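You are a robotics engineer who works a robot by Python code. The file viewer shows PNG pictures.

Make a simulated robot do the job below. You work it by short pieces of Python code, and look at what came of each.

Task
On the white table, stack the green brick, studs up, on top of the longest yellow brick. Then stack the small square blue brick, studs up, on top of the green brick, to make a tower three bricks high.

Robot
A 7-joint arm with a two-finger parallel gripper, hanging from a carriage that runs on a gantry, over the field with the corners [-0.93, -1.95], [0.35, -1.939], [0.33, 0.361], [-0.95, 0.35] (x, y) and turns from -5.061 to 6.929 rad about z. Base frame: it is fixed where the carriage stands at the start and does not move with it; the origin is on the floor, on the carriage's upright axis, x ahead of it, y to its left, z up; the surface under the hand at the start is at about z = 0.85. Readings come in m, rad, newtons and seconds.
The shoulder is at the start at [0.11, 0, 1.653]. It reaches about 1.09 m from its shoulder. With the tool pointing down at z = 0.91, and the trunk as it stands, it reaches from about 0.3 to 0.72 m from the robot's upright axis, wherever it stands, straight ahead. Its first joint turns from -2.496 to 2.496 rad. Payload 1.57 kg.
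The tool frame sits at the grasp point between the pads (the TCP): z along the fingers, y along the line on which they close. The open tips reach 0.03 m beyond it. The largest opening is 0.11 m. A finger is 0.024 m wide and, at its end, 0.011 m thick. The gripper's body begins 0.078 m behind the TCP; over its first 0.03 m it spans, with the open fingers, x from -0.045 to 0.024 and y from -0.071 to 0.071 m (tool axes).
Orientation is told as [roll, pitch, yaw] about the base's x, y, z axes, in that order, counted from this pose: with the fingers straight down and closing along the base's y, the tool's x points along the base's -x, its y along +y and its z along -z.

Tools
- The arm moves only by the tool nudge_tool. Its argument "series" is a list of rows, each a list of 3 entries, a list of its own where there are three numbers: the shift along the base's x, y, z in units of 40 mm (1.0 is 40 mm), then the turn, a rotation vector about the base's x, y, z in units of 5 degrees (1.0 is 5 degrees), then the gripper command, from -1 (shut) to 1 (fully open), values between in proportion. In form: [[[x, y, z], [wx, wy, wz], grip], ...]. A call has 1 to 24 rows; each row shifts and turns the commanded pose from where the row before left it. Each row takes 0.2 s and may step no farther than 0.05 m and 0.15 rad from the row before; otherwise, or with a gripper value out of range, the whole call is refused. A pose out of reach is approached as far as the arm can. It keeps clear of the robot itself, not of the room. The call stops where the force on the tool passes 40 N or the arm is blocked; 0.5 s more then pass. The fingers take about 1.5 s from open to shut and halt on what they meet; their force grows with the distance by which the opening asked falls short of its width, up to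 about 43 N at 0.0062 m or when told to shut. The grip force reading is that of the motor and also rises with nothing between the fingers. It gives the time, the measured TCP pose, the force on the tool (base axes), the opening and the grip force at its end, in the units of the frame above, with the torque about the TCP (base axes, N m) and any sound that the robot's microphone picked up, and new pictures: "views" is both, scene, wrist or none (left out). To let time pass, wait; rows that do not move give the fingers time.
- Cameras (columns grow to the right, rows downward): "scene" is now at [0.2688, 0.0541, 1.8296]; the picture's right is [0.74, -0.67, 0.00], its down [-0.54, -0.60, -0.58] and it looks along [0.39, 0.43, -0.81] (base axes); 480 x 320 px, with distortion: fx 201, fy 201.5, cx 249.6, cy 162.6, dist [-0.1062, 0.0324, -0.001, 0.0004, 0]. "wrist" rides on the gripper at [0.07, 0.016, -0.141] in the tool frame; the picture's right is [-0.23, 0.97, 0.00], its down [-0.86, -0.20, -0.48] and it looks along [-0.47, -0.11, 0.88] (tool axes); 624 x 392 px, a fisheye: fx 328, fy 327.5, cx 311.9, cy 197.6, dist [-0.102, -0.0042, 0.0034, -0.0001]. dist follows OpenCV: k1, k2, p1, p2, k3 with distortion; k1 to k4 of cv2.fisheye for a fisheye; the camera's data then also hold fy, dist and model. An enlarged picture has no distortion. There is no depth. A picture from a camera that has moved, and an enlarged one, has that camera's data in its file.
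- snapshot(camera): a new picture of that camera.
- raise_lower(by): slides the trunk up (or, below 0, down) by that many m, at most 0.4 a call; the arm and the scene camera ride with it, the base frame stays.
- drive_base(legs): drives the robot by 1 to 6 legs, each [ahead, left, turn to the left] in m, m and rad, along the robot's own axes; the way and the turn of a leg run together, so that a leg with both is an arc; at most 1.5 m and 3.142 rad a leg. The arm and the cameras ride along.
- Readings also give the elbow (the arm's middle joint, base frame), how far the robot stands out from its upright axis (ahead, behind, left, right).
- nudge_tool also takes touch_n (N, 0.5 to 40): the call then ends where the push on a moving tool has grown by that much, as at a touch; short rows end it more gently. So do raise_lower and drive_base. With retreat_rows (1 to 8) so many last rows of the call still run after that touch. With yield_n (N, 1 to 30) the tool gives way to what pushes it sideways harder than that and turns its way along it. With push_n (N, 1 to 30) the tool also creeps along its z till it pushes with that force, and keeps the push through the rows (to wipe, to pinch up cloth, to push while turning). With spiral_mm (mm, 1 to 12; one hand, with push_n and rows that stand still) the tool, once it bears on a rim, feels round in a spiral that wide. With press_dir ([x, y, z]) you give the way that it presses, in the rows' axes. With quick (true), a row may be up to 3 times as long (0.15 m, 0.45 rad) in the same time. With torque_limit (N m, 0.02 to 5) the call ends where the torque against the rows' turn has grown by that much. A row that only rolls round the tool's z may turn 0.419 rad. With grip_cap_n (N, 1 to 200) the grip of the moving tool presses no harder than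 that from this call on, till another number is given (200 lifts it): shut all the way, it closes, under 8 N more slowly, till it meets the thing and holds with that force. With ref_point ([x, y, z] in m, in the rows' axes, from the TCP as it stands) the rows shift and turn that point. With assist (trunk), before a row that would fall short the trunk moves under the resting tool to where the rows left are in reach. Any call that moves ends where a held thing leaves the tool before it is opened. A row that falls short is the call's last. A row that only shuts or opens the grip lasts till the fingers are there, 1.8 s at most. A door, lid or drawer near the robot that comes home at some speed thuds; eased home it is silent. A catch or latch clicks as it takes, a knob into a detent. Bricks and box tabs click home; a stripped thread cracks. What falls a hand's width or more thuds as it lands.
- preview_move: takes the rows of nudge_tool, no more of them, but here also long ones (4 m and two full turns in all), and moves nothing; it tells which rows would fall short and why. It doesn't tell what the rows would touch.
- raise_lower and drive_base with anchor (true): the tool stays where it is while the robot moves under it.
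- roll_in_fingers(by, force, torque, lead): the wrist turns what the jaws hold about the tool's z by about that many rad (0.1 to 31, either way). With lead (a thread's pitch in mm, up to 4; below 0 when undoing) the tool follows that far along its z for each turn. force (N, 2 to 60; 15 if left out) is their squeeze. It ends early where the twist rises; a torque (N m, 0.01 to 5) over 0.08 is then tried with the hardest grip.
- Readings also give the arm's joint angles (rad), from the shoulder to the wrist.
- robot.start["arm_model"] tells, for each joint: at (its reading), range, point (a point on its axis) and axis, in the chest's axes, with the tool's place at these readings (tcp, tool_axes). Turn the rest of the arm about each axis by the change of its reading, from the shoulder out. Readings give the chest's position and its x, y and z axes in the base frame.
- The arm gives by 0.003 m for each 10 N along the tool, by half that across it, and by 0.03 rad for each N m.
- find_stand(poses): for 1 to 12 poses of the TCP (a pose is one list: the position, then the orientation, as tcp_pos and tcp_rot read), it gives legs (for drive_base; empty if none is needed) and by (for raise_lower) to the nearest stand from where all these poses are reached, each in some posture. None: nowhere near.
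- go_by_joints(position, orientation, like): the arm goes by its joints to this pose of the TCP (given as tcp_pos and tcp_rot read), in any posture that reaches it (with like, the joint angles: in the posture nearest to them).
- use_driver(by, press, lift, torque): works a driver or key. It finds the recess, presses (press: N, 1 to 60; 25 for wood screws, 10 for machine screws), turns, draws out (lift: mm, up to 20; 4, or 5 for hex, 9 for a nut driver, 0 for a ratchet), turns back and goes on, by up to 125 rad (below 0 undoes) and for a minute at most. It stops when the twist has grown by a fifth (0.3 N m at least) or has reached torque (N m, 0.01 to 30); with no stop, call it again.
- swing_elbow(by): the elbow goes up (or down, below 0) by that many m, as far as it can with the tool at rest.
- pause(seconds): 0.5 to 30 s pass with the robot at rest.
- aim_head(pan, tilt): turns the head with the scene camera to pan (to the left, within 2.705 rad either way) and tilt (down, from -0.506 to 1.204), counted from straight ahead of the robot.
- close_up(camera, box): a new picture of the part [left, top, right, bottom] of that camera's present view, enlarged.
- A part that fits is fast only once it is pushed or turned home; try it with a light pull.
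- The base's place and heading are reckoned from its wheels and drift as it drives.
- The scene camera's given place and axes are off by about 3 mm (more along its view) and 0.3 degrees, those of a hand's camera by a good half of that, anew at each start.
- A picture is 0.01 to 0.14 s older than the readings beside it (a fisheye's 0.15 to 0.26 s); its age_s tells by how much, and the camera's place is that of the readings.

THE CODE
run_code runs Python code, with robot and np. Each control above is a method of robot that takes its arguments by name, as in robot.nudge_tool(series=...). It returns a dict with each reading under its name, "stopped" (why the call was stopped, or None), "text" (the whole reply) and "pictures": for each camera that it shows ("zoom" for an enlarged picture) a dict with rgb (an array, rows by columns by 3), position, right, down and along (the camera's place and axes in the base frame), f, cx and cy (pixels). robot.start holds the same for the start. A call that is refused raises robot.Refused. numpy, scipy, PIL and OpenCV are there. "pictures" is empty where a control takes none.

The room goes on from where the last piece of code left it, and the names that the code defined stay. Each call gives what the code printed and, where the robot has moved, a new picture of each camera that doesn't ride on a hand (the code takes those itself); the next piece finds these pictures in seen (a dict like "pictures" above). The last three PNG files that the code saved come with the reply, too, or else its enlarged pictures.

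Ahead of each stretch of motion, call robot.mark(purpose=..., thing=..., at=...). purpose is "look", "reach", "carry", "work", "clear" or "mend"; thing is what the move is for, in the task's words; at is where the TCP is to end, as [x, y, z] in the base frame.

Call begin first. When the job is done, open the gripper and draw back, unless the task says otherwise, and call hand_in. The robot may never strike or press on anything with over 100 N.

Request:
begin()

```text
The code runs in /workdir/runs/start0.
clock: 0.0
tcp_pos: [0.451, 0.476, 1.0948]
tcp_rot: [0.0, 0.0, -0.002]
force: [0.9, 0.2, 1.0]
ft_torque: [-0.02, 0.0, 0.0]
grip_width: 0.1099
grip_force: 0.1
joint angles: [-0.476, 0.267, -0.419, 0.288, -0.627, -0.686, 0.826]
elbow: [0.3029, 0.3182, 1.3332]
trunk travel left (down, up): [-0.506, 0.089]
robot x, y, heading: [-0.0008, -0.0005, 0.003]
stands out: [0.518, 0.14, 0.548, 0.102]
chest position: [-0.0007, 0.0003, 1.5682]
chest axes: [[1.0, 0.0, 0.0], [0.0, 1.0, 0.0], [0.0, 0.0, 1.0]]
head pan, tilt: [0.838, 0.948]
at 0 s; pictures: scene
```

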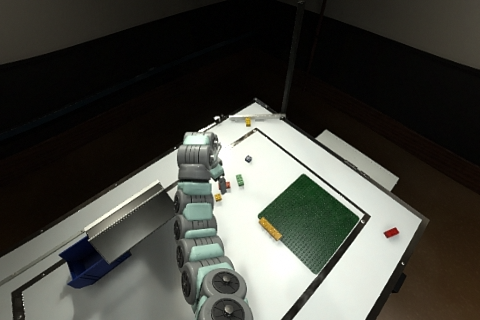

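```python
print(robot.start.keys())
print(robot.start['text'])
print(robot.start['arm_model'])
from PIL import Image
p=robot.start['pictures']['scene']
print({k:v for k,v in p.items() if k!='rgb'})
r=robot.close_up(camera='scene',box=[190,130,310,250])
print({k:v for k,v in r['pictures']['zoom'].items() if k!='rgb'})
Image.fromarray(r['pictures']['zoom']['rgb']).save('a.png')
z1=r['pictures']['zoom']
r=robot.snapshot(camera='wrist')
w0=r['pictures']['wrist']
print({k:v for k,v in w0.items() if k!='rgb'})
Image.fromarray(w0['rgb']).save('b.png')
Image.fromarray(p['rgb']).resize((1440,960),Image.LANCZOS).save('c.png')
```

```text
dict_keys(['stopped', 'text', 'clock', 'tcp_pos', 'tcp_rot', 'force', 'ft_torque', 'grip_width', 'grip_force', 'joint angles', 'elbow', 'trunk travel left (down, up)', 'robot x, y, heading', 'stands out', 'chest position', 'chest axes', 'head pan, tilt', 'pictures', 'arm_model'])
clock: 0.0
tcp_pos: [0.451, 0.476, 1.0948]
tcp_rot: [0.0, 0.0, -0.002]
force: [0.9, 0.2, 1.0]
ft_torque: [-0.02, 0.0, 0.0]
grip_width: 0.1099
grip_force: 0.1
joint angles: [-0.476, 0.267, -0.419, 0.288, -0.627, -0.686, 0.826]
elbow: [0.3029, 0.3182, 1.3332]
trunk travel left (down, up): [-0.506, 0.089]
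robot x, y, heading: [-0.0008, -0.0005, 0.003]
stands out: [0.518, 0.14, 0.548, 0.102]
chest position: [-0.0007, 0.0003, 1.5682]
chest axes: [[1.0, 0.0, 0.0], [0.0, 1.0, 0.0], [0.0, 0.0, 1.0]]
head pan, tilt: [0.838, 0.948]
{'at': [-0.47647, 0.26704, -0.41975, 0.2885, -0.62588, -0.68626, 0.82502], 'range': [[-2.46091, 2.46091], [-0.41888, 0.64577], [-0.62832, 0.62832], [-0.29671, 0.64577], [-2.86234, 2.86234], [-0.68068, 0.68068], [-3.00197, 3.00197]], 'point': [[0.11, 0.0, 0.085], [0.1547, 0.0231, -0.1189], [0.2221, 0.0877, -0.2056], [0.3052, 0.3187, -0.2355], [0.3443, 0.3609, -0.205], [0.4511, 0.4765, -0.2405], [0.451, 0.4765, -0.3005]], 'axis': [[0.0, 0.0, -1.0], [1.3761, -2.6658, 0.0], [-1.2367, -0.6384, -1.4363], [3.1253, -1.393, -2.0717], [0.5997, 0.6487, 0.4686], [2.2034, -2.0359, -0.0016], [-0.0006, 0.0001, -1.0]], 'slides': [False, False, False, False, False, False, False], 'tcp': [0.4509, 0.4765, -0.4735], 'tool_axes': [[-1.0, 0.0002, 0.0006], [0.0002, 1.0, 0.0001], [-0.0006, 0.0001, -1.0]]}
{'position': array([0.2688, 0.0541, 1.8296]), 'right': array([ 0.7426, -0.6698,  0.    ]), 'down': array([-0.5437, -0.6029, -0.5838]), 'along': array([ 0.391 ,  0.4336, -0.8119]), 'f': 201.0, 'cx': 249.6, 'cy': 162.6, 'fy': 201.5, 'dist': array([-0.1062,  0.0324, -0.001 ,  0.0004,  0.    ]), 'model': 'radial', 'age_s': 0.039}
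{'position': array([0.2688, 0.0541, 1.8296]), 'right': array([ 0.7426, -0.6698,  0.    ]), 'down': array([-0.5437, -0.6029, -0.5838]), 'along': array([ 0.391 ,  0.4336, -0.8119]), 'f': 523.6, 'cx': 238.9, 'cy': 85.7, 'age_s': 0.039}
{'position': array([0.3813, 0.4938, 1.2358]), 'right': array([ 0.2283,  0.9736, -0.0017]), 'down': array([ 0.8553, -0.1996,  0.4783]), 'along': array([ 0.4653, -0.1106, -0.8782]), 'f': 328.0, 'cx': 311.9, 'cy': 197.6, 'fy': 327.5, 'dist': array([-1.02e-01, -4.20e-03,  3.40e-03, -1.00e-04]), 'model': 'fisheye', 'age_s': 0.21}
at 0 s; pictures: a.png, b.png, c.png
```

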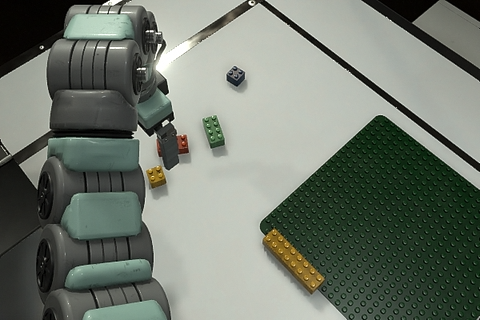

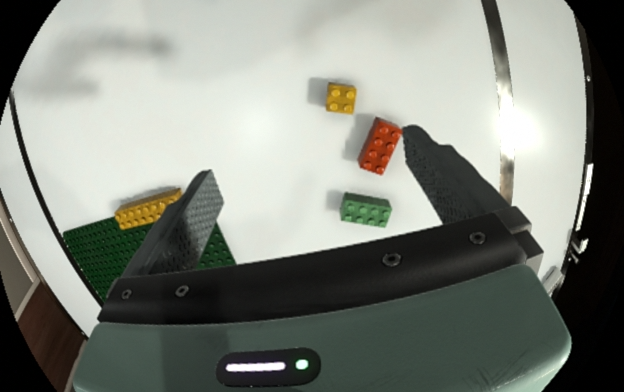

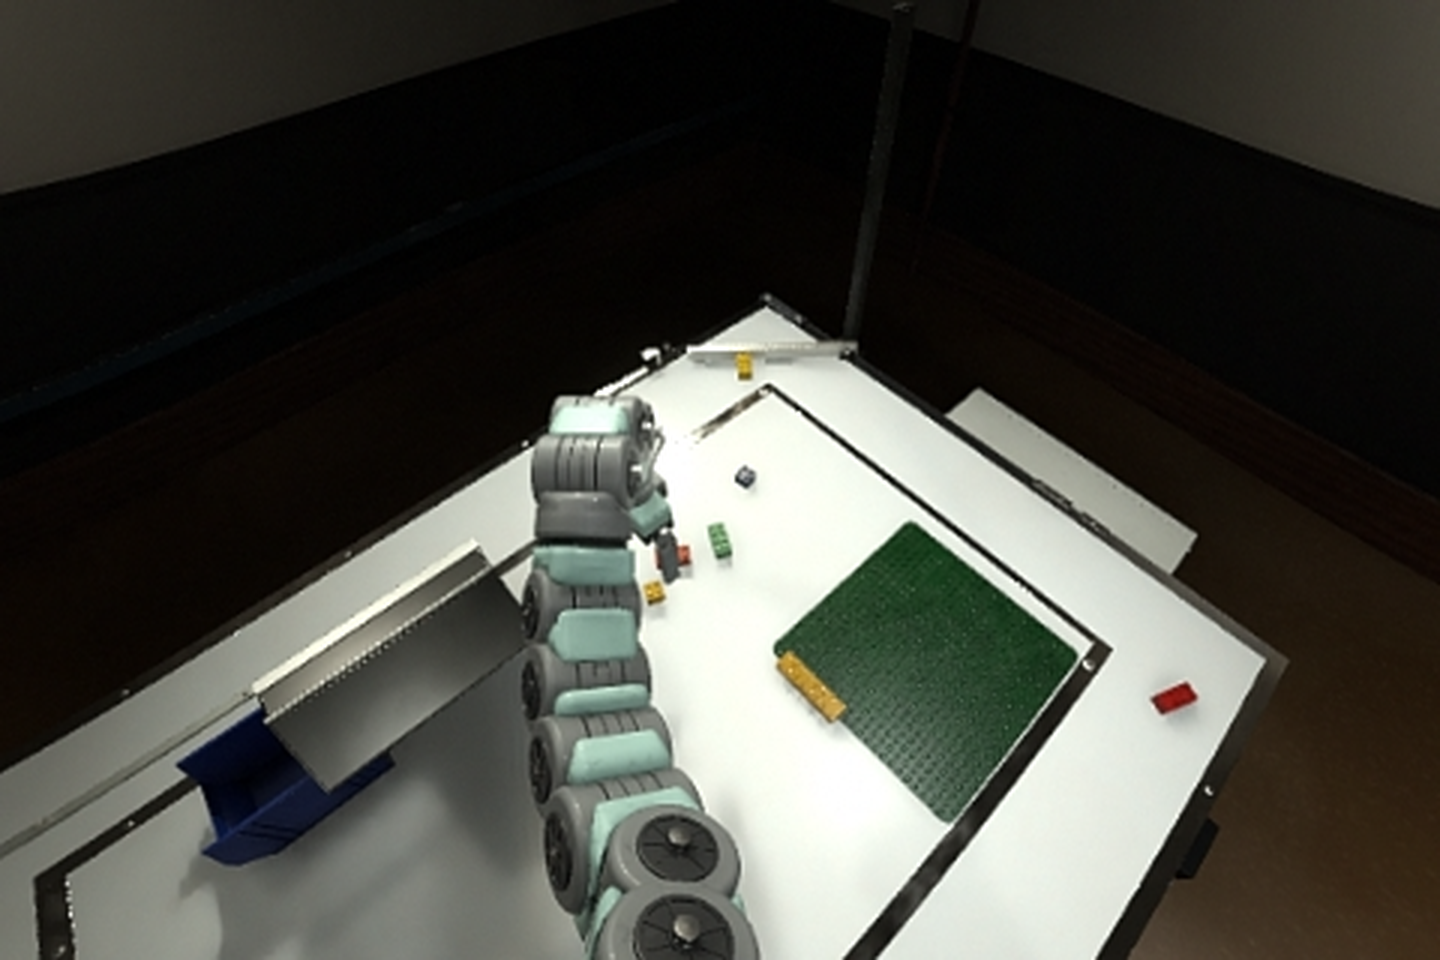

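```python
def zoom(cam,box,name=None,scale=2):
    r=robot.close_up(camera=cam,box=box)
    z=r['pictures']['zoom']
    if name:
        im=Image.fromarray(z['rgb']); im.resize((im.width*scale,im.height*scale),Image.BICUBIC).save(name)
    print({k:v for k,v in z.items() if k!='rgb'}, z['rgb'].shape)
    return z
zy=zoom('scene',[246,212,294,244],'a.png')
zg=zoom('scene',[210,150,282,198],'b.png')
zf=zoom('scene',[224,106,272,138],'c.png')
```

```text
{'position': array([0.2688, 0.0541, 1.8296]), 'right': array([ 0.7426, -0.6698,  0.    ]), 'down': array([-0.5437, -0.6029, -0.5838]), 'along': array([ 0.391 ,  0.4336, -0.8119]), 'f': 1921.9, 'cx': 40.2, 'cy': -474.4, 'age_s': 0.039} (320, 480, 3)
{'position': array([0.2688, 0.0541, 1.8296]), 'right': array([ 0.7426, -0.6698,  0.    ]), 'down': array([-0.5437, -0.6029, -0.5838]), 'along': array([ 0.391 ,  0.4336, -0.8119]), 'f': 1330.8, 'cx': 264.4, 'cy': 83.8, 'age_s': 0.039} (320, 480, 3)
{'position': array([0.2688, 0.0541, 1.8296]), 'right': array([ 0.7426, -0.6698,  0.    ]), 'down': array([-0.5437, -0.6029, -0.5838]), 'along': array([ 0.391 ,  0.4336, -0.8119]), 'f': 1981.3, 'cx': 255.7, 'cy': 561.7, 'age_s': 0.039} (320, 480, 3)
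at 0 s; pictures: a.png, b.png, c.png
```

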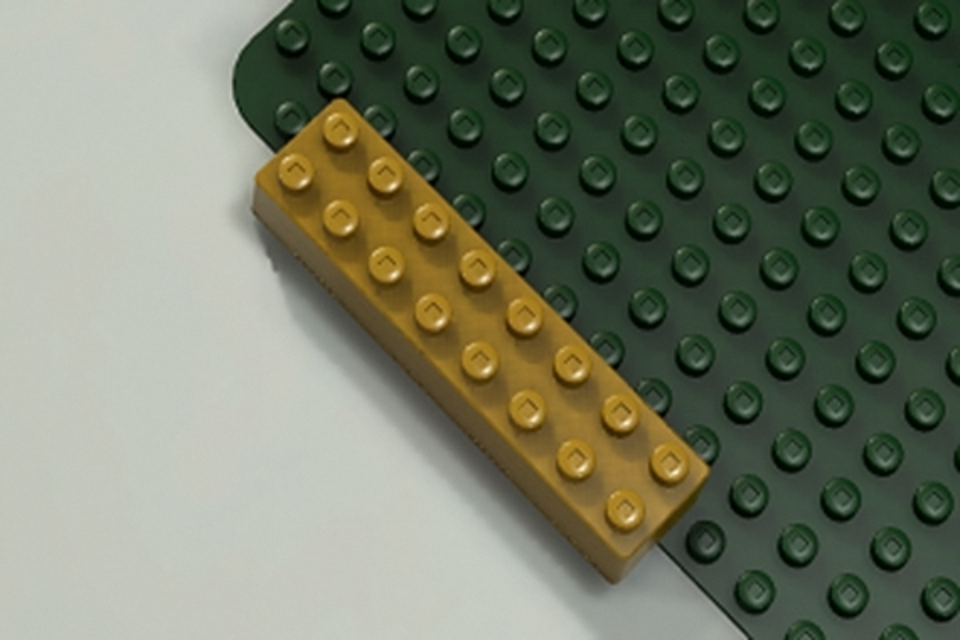

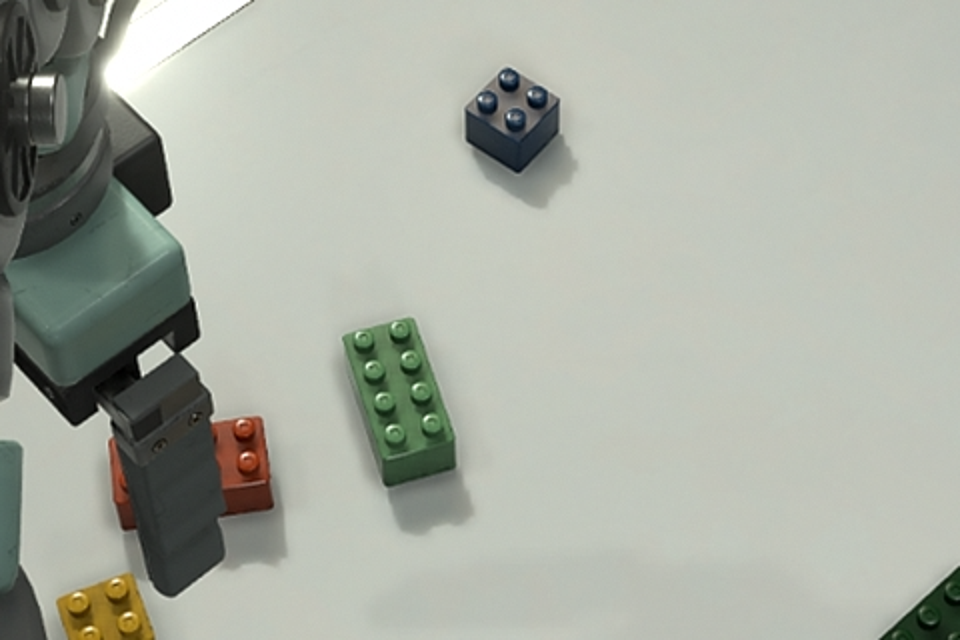

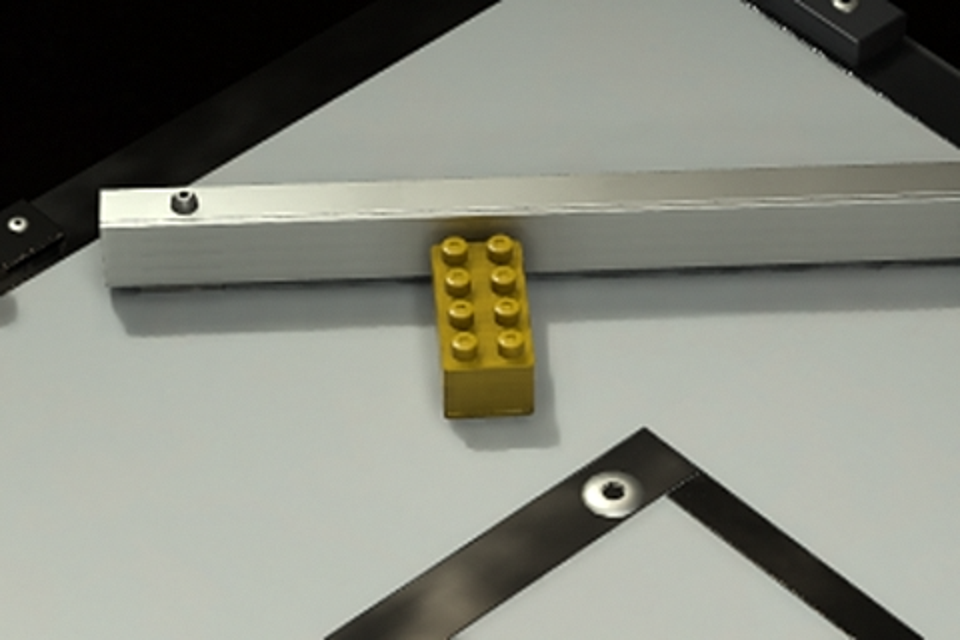

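```python
wy=zoom('wrist',[100,170,204,240],'a.png',2)
wg=zoom('wrist',[314,175,418,245],'b.png',2)
zg2=zoom('scene',[216,164,264,196],'c.png')
```

```text
{'position': array([0.3813, 0.4938, 1.2358]), 'right': array([ 0.2283,  0.9736, -0.0017]), 'down': array([ 0.8553, -0.1996,  0.4783]), 'along': array([ 0.4653, -0.1106, -0.8782]), 'f': 1329.2, 'cx': 1083.2, 'cy': 273.5, 'age_s': 0.21} (624, 624, 3)
{'position': array([0.3813, 0.4938, 1.2358]), 'right': array([ 0.2283,  0.9736, -0.0017]), 'down': array([ 0.8553, -0.1996,  0.4783]), 'along': array([ 0.4653, -0.1106, -0.8782]), 'f': 1854.2, 'cx': -11.8, 'cy': 237.0, 'age_s': 0.21} (624, 624, 3)
{'position': array([0.2688, 0.0541, 1.8296]), 'right': array([ 0.7426, -0.6698,  0.    ]), 'down': array([-0.5437, -0.6029, -0.5838]), 'along': array([ 0.391 ,  0.4336, -0.8119]), 'f': 1998.2, 'cx': 336.5, 'cy': -13.7, 'age_s': 0.039} (320, 480, 3)
at 0 s; pictures: a.png, b.png, c.png
```

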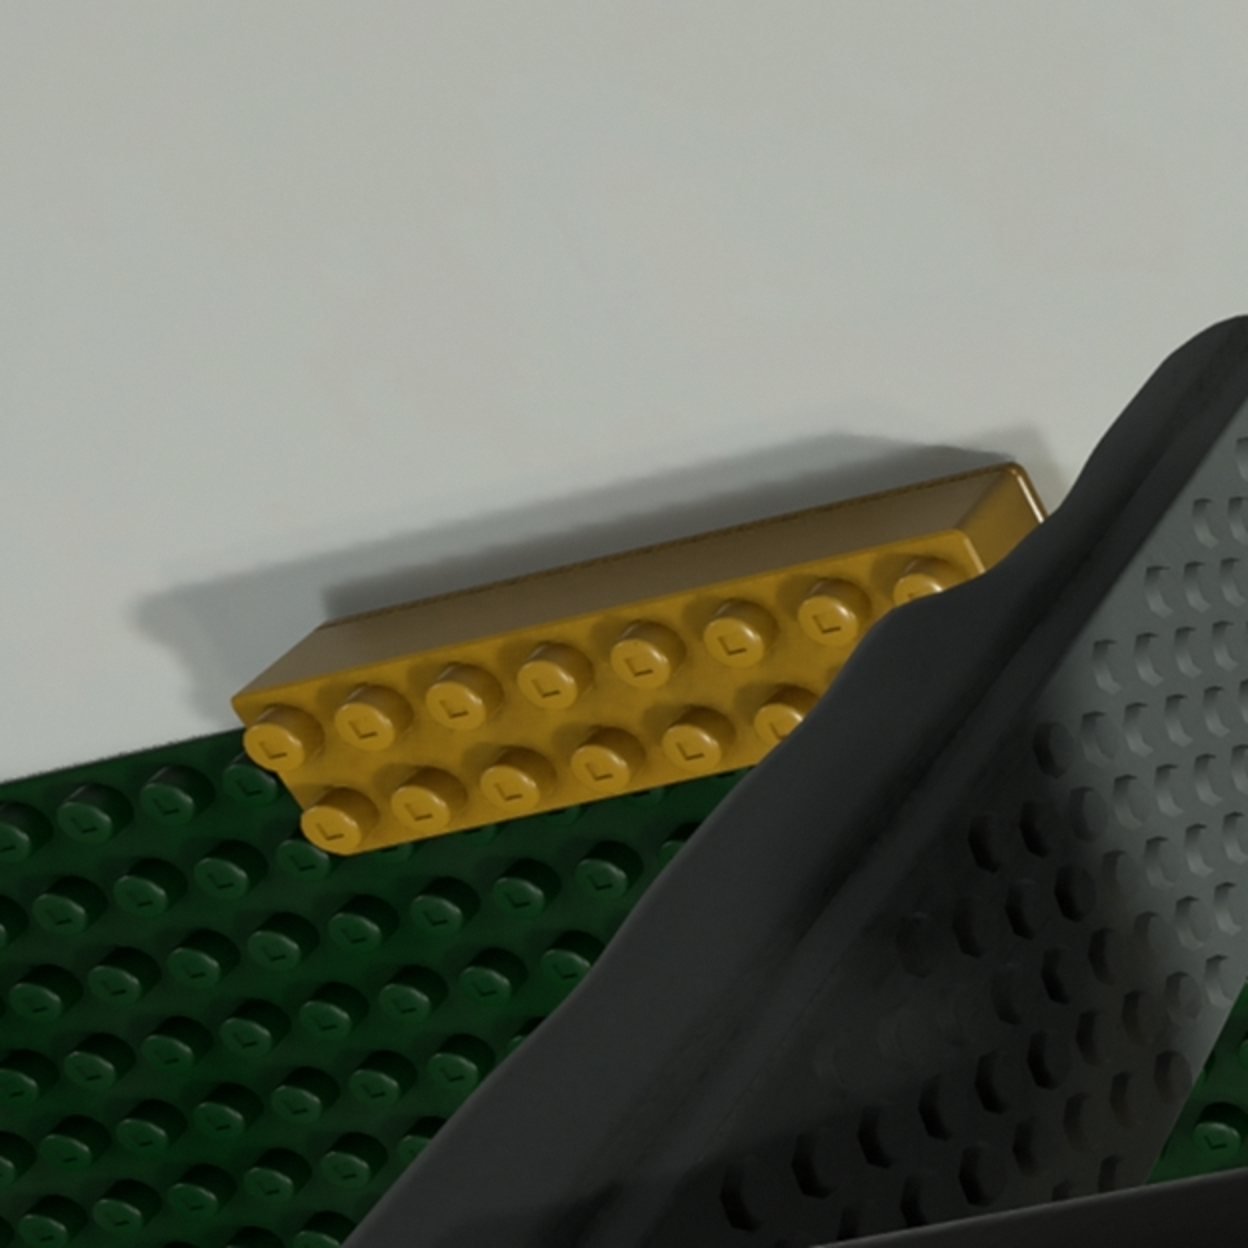

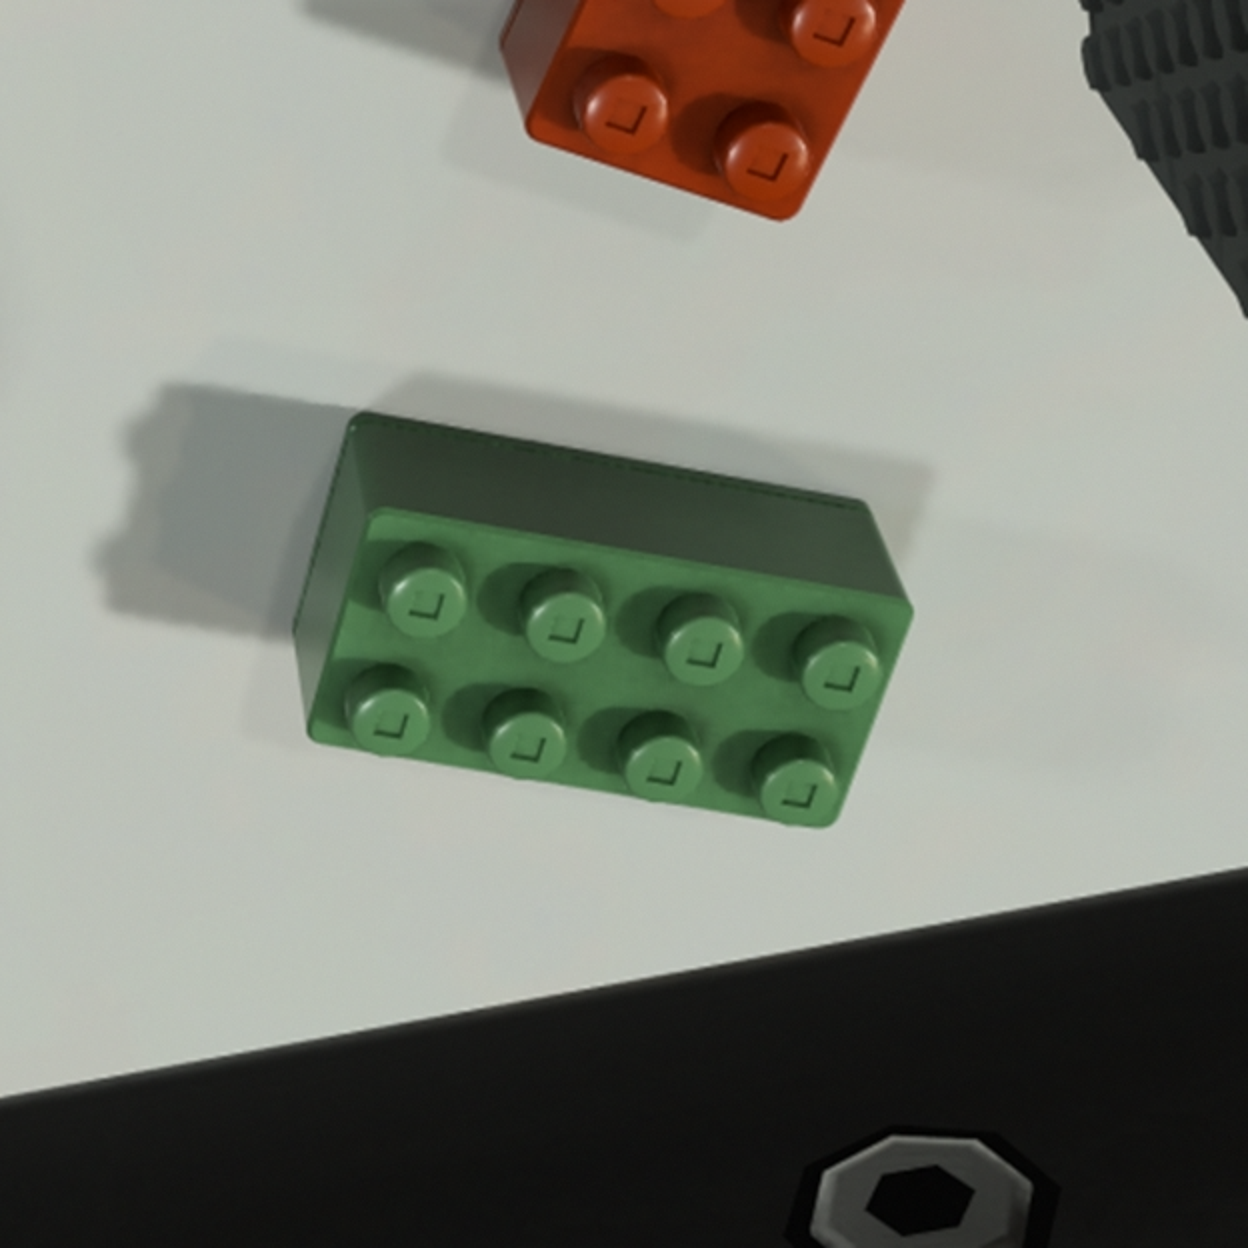

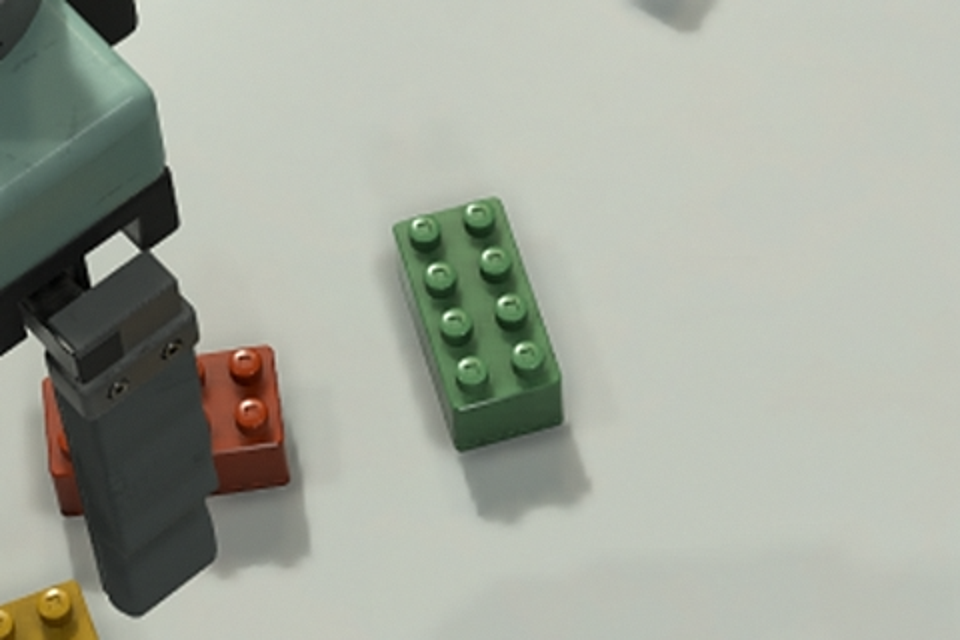

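```python
from scipy.optimize import least_squares
from scipy.spatial.transform import Rotation as Rot
import cv2
def ray(c,u,v):
    d=c['along']+c['right']*(u-c['cx'])/c['f']+c['down']*(v-c['cy'])/c.get('fy',c['f'])
    return d/np.linalg.norm(d)
def onz(c,u,v,z):
    d=ray(c,u,v); return c['position']+d*(z-c['position'][2])/d[2]
def proj(c,P):
    P=np.atleast_2d(P)-c['position']
    zz=P@c['along']
    return np.c_[c['cx']+c['f']*(P@c['right'])/zz, c['cy']+c.get('fy',c['f'])*(P@c['down'])/zz]
def tri(obs):
    A=np.zeros((3,3));b=np.zeros(3)
    for c,u,v in obs:
        d=ray(c,u,v);M=np.eye(3)-np.outer(d,d);A+=M;b+=M@c['position']
    P=np.linalg.solve(A,b)
    e=[np.linalg.norm(np.cross(P-c['position'],ray(c,u,v))) for c,u,v in obs]
    return P,e
h=lambda a:(np.array(a,float)+0.5)/2-0.5
gwA=h([(423,598),(563,622),(702,646),(840,672)]);gwB=h([(389,718),(526,743),(661,765),(797,789)])
gsA=h([(471,370),(455,322),(439,275),(423,229)]);gsB=h([(527,355),(511,307),(495,260),(479,214)])
for W,S in((gwA,gsA),(gwB,gsB)):
    for a,b in zip(W,S):
        P,e=tri([(wg,*a),(zg2,*b)]);print(P.round(4),np.round(e,4))
ysA=h([(295,172),(340,218),(386,264),(433,312),(479,360),(527,409),(575,459),(625,510)])[::-1]
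ysB=h([(340,129),(385,174),(430,220),(477,267),(524,315),(572,364),(620,413),(669,463)])[::-1]
ywA=h([(273,744),(363,724),(454,704),(546,683),(639,662),(733,641),(827,617)]);ywB=h([(330,828),(419,807),(509,787),(599,767),(691,746)])
for W,S in((ywA,ysA),(ywB,ysB)):
    for a,b in zip(W,S):
        P,e=tri([(wy,*a),(zy,*b)]);print(P.round(4),np.round(e,4))
```

```text
[0.5915 0.4941 0.8895] [0.0009 0.0009]
[0.598  0.5085 0.8894] [0.0009 0.0009]
[0.6045 0.5228 0.8895] [0.0009 0.0009]
[0.6107 0.537  0.89  ] [0.0008 0.0008]
[0.6061 0.4878 0.8889] [0.0008 0.0008]
[0.6127 0.5021 0.8891] [0.0008 0.0008]
[0.6191 0.5163 0.889 ] [0.001 0.001]
[0.6256 0.5306 0.8891] [0.0009 0.0009]
[0.533  0.1545 0.8871] [0.0001 0.0001]
[0.5327 0.1705 0.8875] [0.0001 0.0001]
[0.5326 0.1864 0.8877] [0.0001 0.0001]
[0.5323 0.2023 0.8878] [0.0001 0.0001]
[0.5322 0.218  0.8877] [0.0002 0.0002]
[0.5319 0.234  0.888 ] [0.0001 0.0001]
[0.5315 0.2497 0.8878] [0.0002 0.0002]
[0.5488 0.1549 0.8875] [0.0001 0.0001]
[0.5486 0.1707 0.8875] [0.0001 0.0001]
[0.5484 0.1865 0.8875] [0.0001 0.0001]
[0.5481 0.2025 0.8879] [0.0002 0.0002]
[0.5479 0.2184 0.8879] [0.0002 0.0002]
at 0 s; pictures: none, as the robot has not moved
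```

```python
zb=zoom('scene',[230,147,266,171],'a.png')
wr=zoom('wrist',[320,100,440,230],'b.png',2)
zl=zoom('scene',[0,130,240,320],'c.png',2)
for uv in h([(486,100),(508,77),(537,95),(515,118)]): print(onz(zg,*uv,0.888).round(4))
```

```text
{'position': array([0.2688, 0.0541, 1.8296]), 'right': array([ 0.7426, -0.6698,  0.    ]), 'down': array([-0.5437, -0.6029, -0.5838]), 'along': array([ 0.391 ,  0.4336, -0.8119]), 'f': 2678.5, 'cx': 261.2, 'cy': 207.9, 'age_s': 0.039} (320, 480, 3)
{'position': array([0.3813, 0.4938, 1.2358]), 'right': array([ 0.2283,  0.9736, -0.0017]), 'down': array([ 0.8553, -0.1996,  0.4783]), 'along': array([ 0.4653, -0.1106, -0.8782]), 'f': 1411.9, 'cx': -15.4, 'cy': 473.1, 'age_s': 0.21} (624, 624, 3)
{'position': array([0.2688, 0.0541, 1.8296]), 'right': array([ 0.7426, -0.6698,  0.    ]), 'down': array([-0.5437, -0.6029, -0.5838]), 'along': array([ 0.391 ,  0.4336, -0.8119]), 'f': 311.0, 'cx': 423.2, 'cy': 54.4, 'age_s': 0.039} (320, 480, 3)
[0.7329 0.5975 0.888 ]
[0.7488 0.6006 0.888 ]
[0.7516 0.5844 0.888 ]
[0.7358 0.5814 0.888 ]
at 0 s; pictures: a.png, b.png, c.png
```

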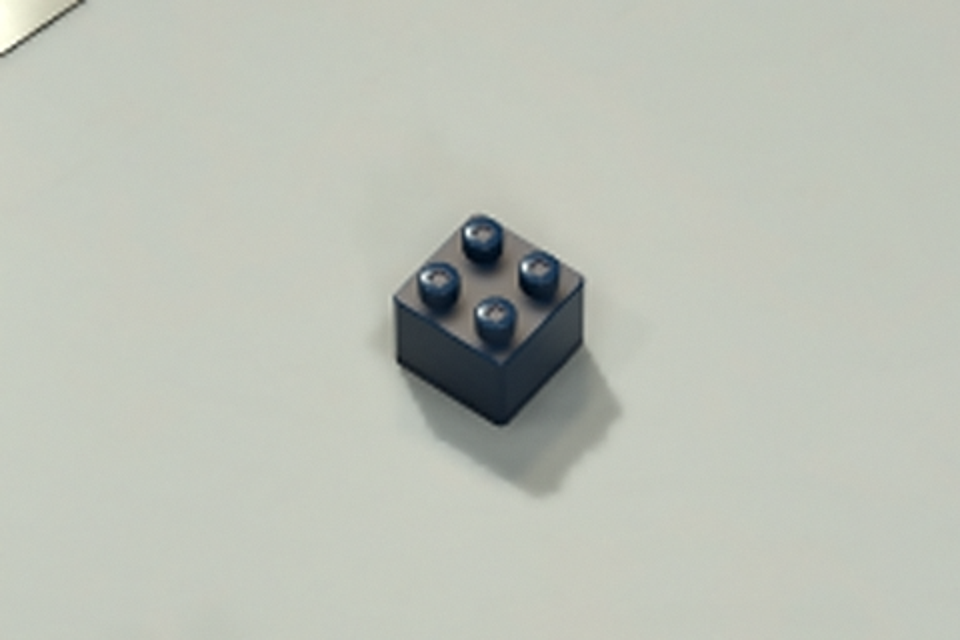

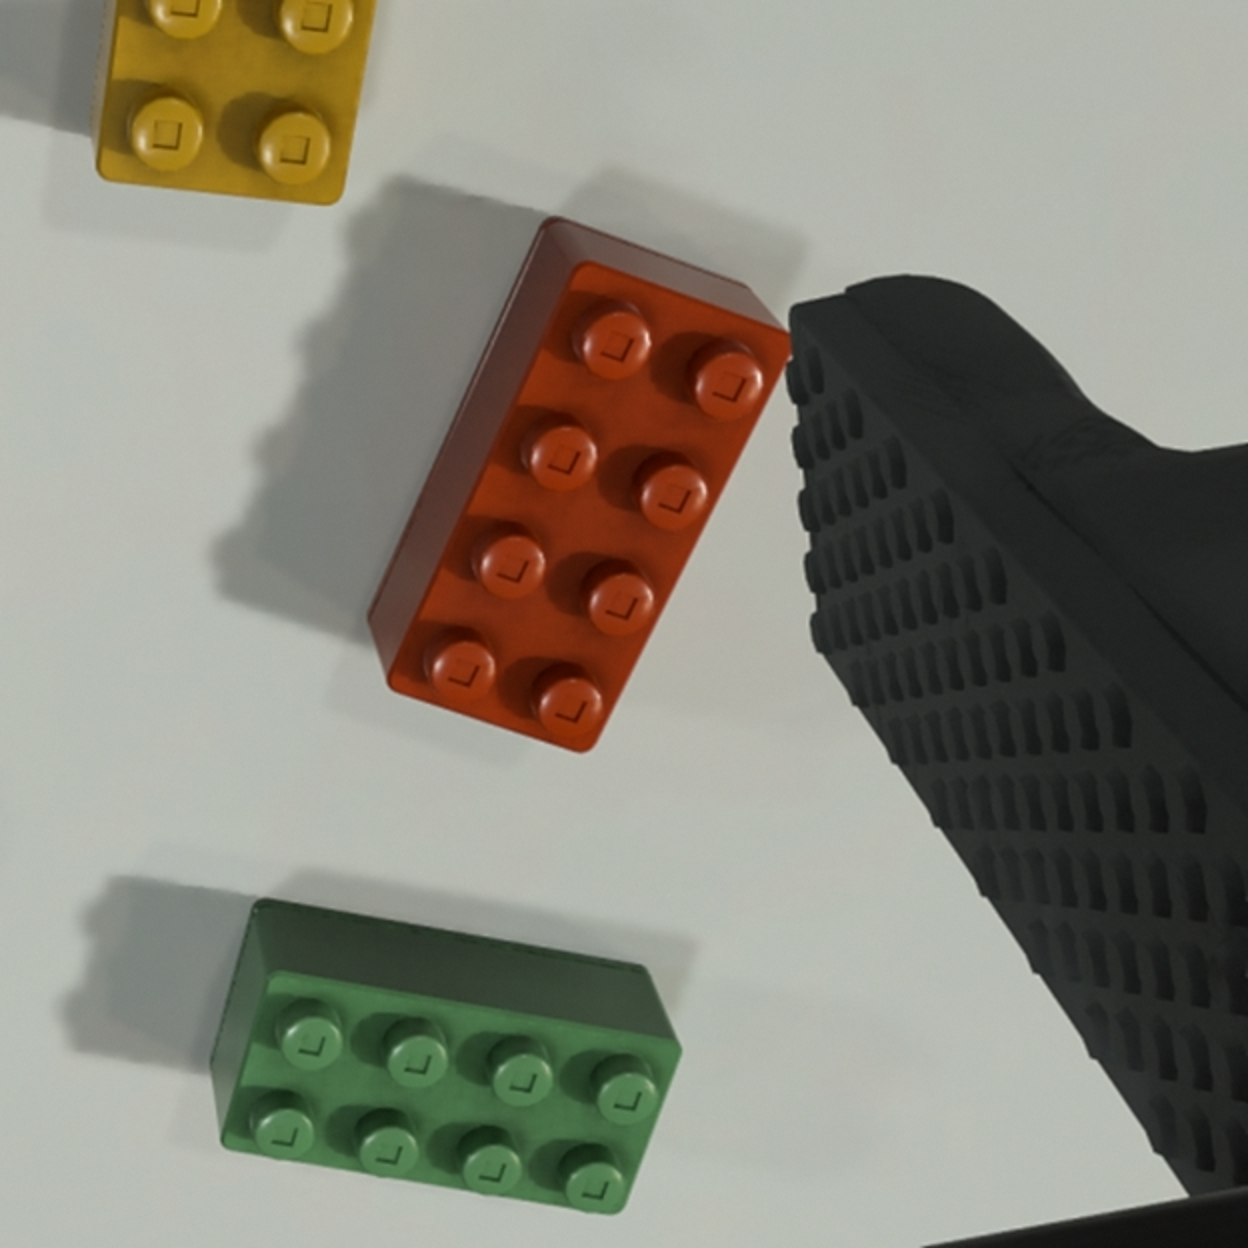

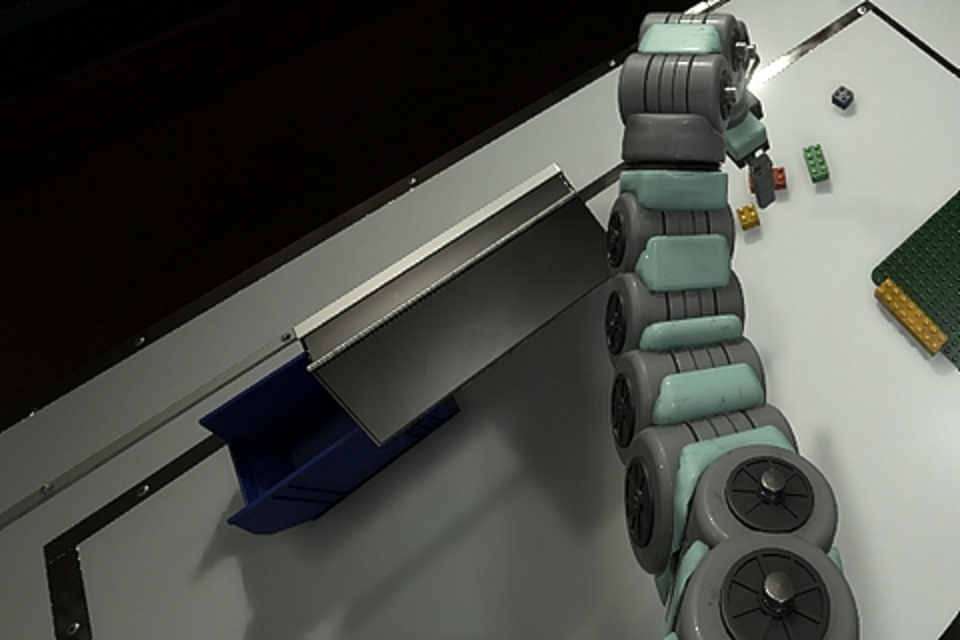

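```python
for uv in h([(390,688),(590,752),(792,335),(577,262)]): print('red',onz(wr,*uv,0.8845).round(4))
for uv in h([(270,972),(681,1045)]): print('green',onz(wr,*uv,0.8845).round(4))
d=np.radians
poses=[[0.6085,0.512,0.90,0,0,d(-24)],[0.6085,0.512,0.98,0,0,d(-24)],[0.54,0.21,0.92,0,0,0],[0.54,0.21,1.02,0,0,0],[0.742,0.591,0.90,0,0,d(10)],[0.742,0.591,0.99,0,0,d(10)]]
print(robot.find_stand(poses=poses)['text'])
for uv in h([(296,330),(556,165),(380,443),(612,232)]):
    print([onz(zl,*uv,z).round(3) for z in (0.87,1.0,1.15)])
# reach map by preview
p0=np.array(robot.start['tcp_pos'])
for tgt in [(0.35,0,0.92),(0.35,0,1.02),(0.4,-0.1,1.05),(0.45,0.25,0.9),(0.6,0.3,0.9),(0.62,0.33,0.9),(0.65,0.35,0.9),(0.6,0.3,1.0)]:
    r=robot.preview_move(series=[[list((np.array(tgt)-p0)/0.04),[0,0,0],1]])
    print(tgt,r['text'])
```

```text
red [0.5416 0.5138 0.8845]
red [0.5572 0.5389 0.8845]
red [0.5052 0.5711 0.8845]
red [0.4897 0.5458 0.8845]
green [0.5811 0.4902 0.8845]
green [0.6065 0.5458 0.8845]
legs: [[0.1501, 0.3596, 0.0], [0.0, 0.0, 0.262]]
by: -0.1
[array([-0.164,  0.82 ,  0.87 ]), array([-0.105,  0.716,  1.   ]), array([-0.038,  0.596,  1.15 ])]
[array([0.263, 0.823, 0.87 ]), array([0.264, 0.719, 1.   ]), array([0.265, 0.599, 1.15 ])]
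[array([-0.122,  0.577,  0.87 ]), array([-0.069,  0.506,  1.   ]), array([-0.008,  0.424,  1.15 ])]
[array([0.272, 0.642, 0.87 ]), array([0.272, 0.562, 1.   ]), array([0.271, 0.47 , 1.15 ])]
(0.35, 0, 0.92) every row is in reach
(0.35, 0, 1.02) would fall short: row 1 (row 1: joint 3, 4 at its end (1 is at the shoulder); short by 0.149 m and 0.0 rad; no clear posture reaches the last pose from here; it does with the tool turned by [-0.192, 0.192, 0.0] rad about the base axes; with assist the robot looks for a place from which the rows are in reach)
(0.4, -0.1, 1.05) would fall short: row 1 (row 1: joint 3, 4 at its end (1 is at the shoulder); short by 0.178 m and 0.0 rad; the last pose is in reach with the trunk moved by 0.05 m; with assist the robot looks for a place from which the rows are in reach)
(0.45, 0.25, 0.9) every row is in reach
(0.6, 0.3, 0.9) every row is in reach
(0.62, 0.33, 0.9) every row is in reach
(0.65, 0.35, 0.9) would fall short: row 1 (row 1: the arm can't take that pose from this posture; short by 0.058 m and 0.0 rad; the last pose is in reach with the trunk moved by -0.1 m; with assist the robot looks for a place from which the rows are in reach)
(0.6, 0.3, 1.0) every row is in reach
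at 0 s; pictures: scene
```

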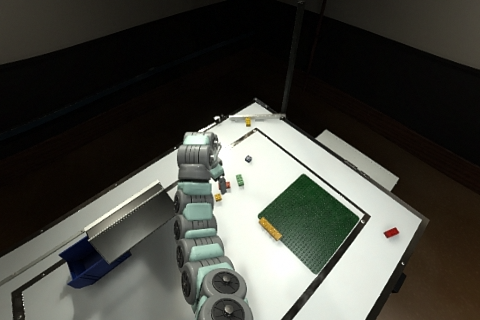

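```python
sh=np.array([0.11,0.0])
u=(p0[:2]-sh);R0=np.linalg.norm(u);u/=R0;print(R0,np.degrees(np.arctan2(u[1],u[0])))
for z in (0.89,0.92,0.95,0.98,1.01,1.04,1.07):
    s=''
    for rr in np.arange(0.26,0.72,0.03):
        tgt=np.r_[sh+u*rr,z]
        r=robot.preview_move(series=[[list((tgt-p0)/0.04),[0,0,0],1]])
        s+=' %.2f'%rr if r['text'].startswith('every') else '   - '
    print(z,s)
print(r.keys())
```

```text
0.5855399217815981 54.38269739198539
0.89  0.26 0.29 0.32 0.35 0.38 0.41 0.44 0.47 0.50 0.53 0.56 0.59   -    -    -    - 
0.92  0.26 0.29 0.32 0.35 0.38 0.41 0.44 0.47 0.50 0.53 0.56 0.59   -    -    -    - 
0.95  0.26 0.29 0.32 0.35 0.38 0.41 0.44 0.47 0.50 0.53 0.56 0.59 0.62   -    -    - 
0.98    -  0.29 0.32 0.35 0.38 0.41 0.44 0.47 0.50 0.53 0.56 0.59 0.62   -    -    - 
1.01    -  0.29 0.32 0.35 0.38 0.41 0.44 0.47 0.50 0.53 0.56 0.59 0.62 0.65   -    - 
1.04    -    -  0.32 0.35 0.38 0.41 0.44 0.47 0.50 0.53 0.56 0.59 0.62 0.65   -    - 
1.07    -    -  0.32 0.35 0.38 0.41 0.44 0.47 0.50 0.53 0.56 0.59 0.62 0.65   -    - 
dict_keys(['stopped', 'text', 'would fall short', 'pictures'])
at 0 s; pictures: scene
```

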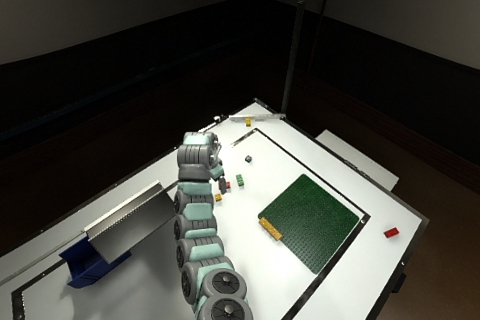

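```python
robot.mark(purpose='reach',thing='green brick',at=[0.576,0.506,1.095])
r=robot.drive_base(legs=[[0.0,0.32,0.0]],anchor=True)
print(r['text'])
if r['stopped'] is None:
    x,y,hd=r['robot x, y, heading']
    r=robot.drive_base(legs=[[0.125-x,0.348-y,0.0]])
    print(r['text'])
w=robot.snapshot(camera='wrist')['pictures']['wrist']
Image.fromarray(w['rgb']).save('a.png')
```

```text
clock: 6.8
tcp_pos: [0.4515, 0.4756, 1.0936]
tcp_rot: [0.0, 0.0, -0.002]
force: [-0.2, 0.1, 0.6]
ft_torque: [-0.01, -0.01, -0.04]
grip_width: 0.1099
grip_force: 0.0
joint angles: [-0.419, 0.11, -0.586, 0.583, -1.518, -0.693, -0.393]
elbow: [0.2525, 0.5576, 1.328]
trunk travel left (down, up): [-0.506, 0.089]
robot x, y, heading: [0.0021, 0.3179, -0.002]
stands out: [0.516, 0.14, 0.306, 0.1]
chest position: [-0.0002, 0.3184, 1.5682]
chest axes: [[1.0, 0.0, 0.0], [0.0, 1.0, -0.0001], [0.0, 0.0001, 1.0]]
head pan, tilt: [0.838, 0.948]
clock: 8.3
tcp_pos: [0.5731, 0.5058, 1.0947]
tcp_rot: [0.0, 0.001, -0.002]
force: [-0.5, -0.2, 0.0]
ft_torque: [-0.04, -0.02, 0.01]
grip_width: 0.1099
grip_force: 0.1
joint angles: [-0.419, 0.11, -0.586, 0.581, -1.518, -0.693, -0.391]
elbow: [0.376, 0.587, 1.329]
trunk travel left (down, up): [-0.506, 0.089]
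robot x, y, heading: [0.1237, 0.3522, 0.002]
stands out: [0.516, 0.14, 0.306, 0.1]
chest position: [0.1223, 0.3484, 1.5683]
chest axes: [[1.0, 0.0, 0.0], [0.0, 1.0, 0.0], [0.0, 0.0, 1.0]]
head pan, tilt: [0.838, 0.948]
at 8 s; pictures: scene, a.png
```

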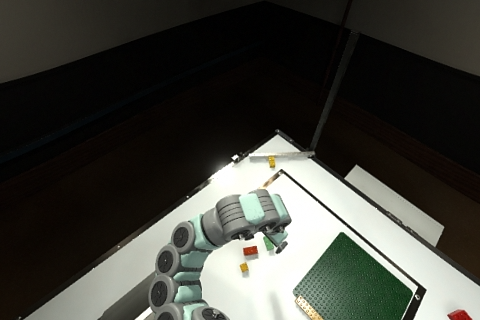

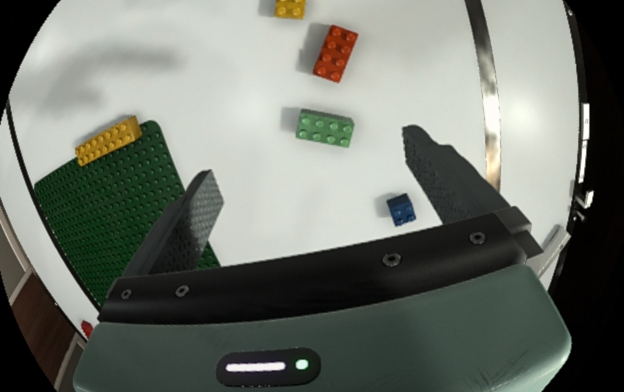

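```python
R1=r
def zoom(cam,box,name=None,scale=2):
    r=robot.close_up(camera=cam,box=[int(round(b)) for b in box])
    z=r['pictures']['zoom']
    if name:
        im=Image.fromarray(z['rgb']); im.resize((im.width*scale,im.height*scale),Image.BICUBIC).save(name)
    return z
g1=zoom('wrist',[273,76,377,180],'a.png')
y1=zoom('wrist',[58,90,162,194],'b.png')
b1=zoom('wrist',[350,158,454,262],'c.png')
for z in (g1,y1,b1): print({k:v for k,v in z.items() if k!='rgb'})
print(robot.snapshot(camera='wrist')['text'])
```

```text
{'position': array([0.5044, 0.5206, 1.2342]), 'right': array([2.263e-01, 9.741e-01, 4.000e-04]), 'down': array([ 0.8555, -0.199 ,  0.4781]), 'along': array([ 0.4658, -0.1079, -0.8783]), 'f': 1784.8, 'cx': 233.0, 'cy': 720.3, 'age_s': 0.192}
{'position': array([0.5044, 0.5206, 1.2342]), 'right': array([2.263e-01, 9.741e-01, 4.000e-04]), 'down': array([ 0.8555, -0.199 ,  0.4781]), 'along': array([ 0.4658, -0.1079, -0.8783]), 'f': 881.1, 'cx': 1068.8, 'cy': 544.1, 'age_s': 0.192}
{'position': array([0.5044, 0.5206, 1.2342]), 'right': array([2.263e-01, 9.741e-01, 4.000e-04]), 'down': array([ 0.8555, -0.199 ,  0.4781]), 'along': array([ 0.4658, -0.1079, -0.8783]), 'f': 1705.7, 'cx': -200.0, 'cy': 238.4, 'age_s': 0.192}
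taken
at 8 s; pictures: a.png, b.png, c.png
```

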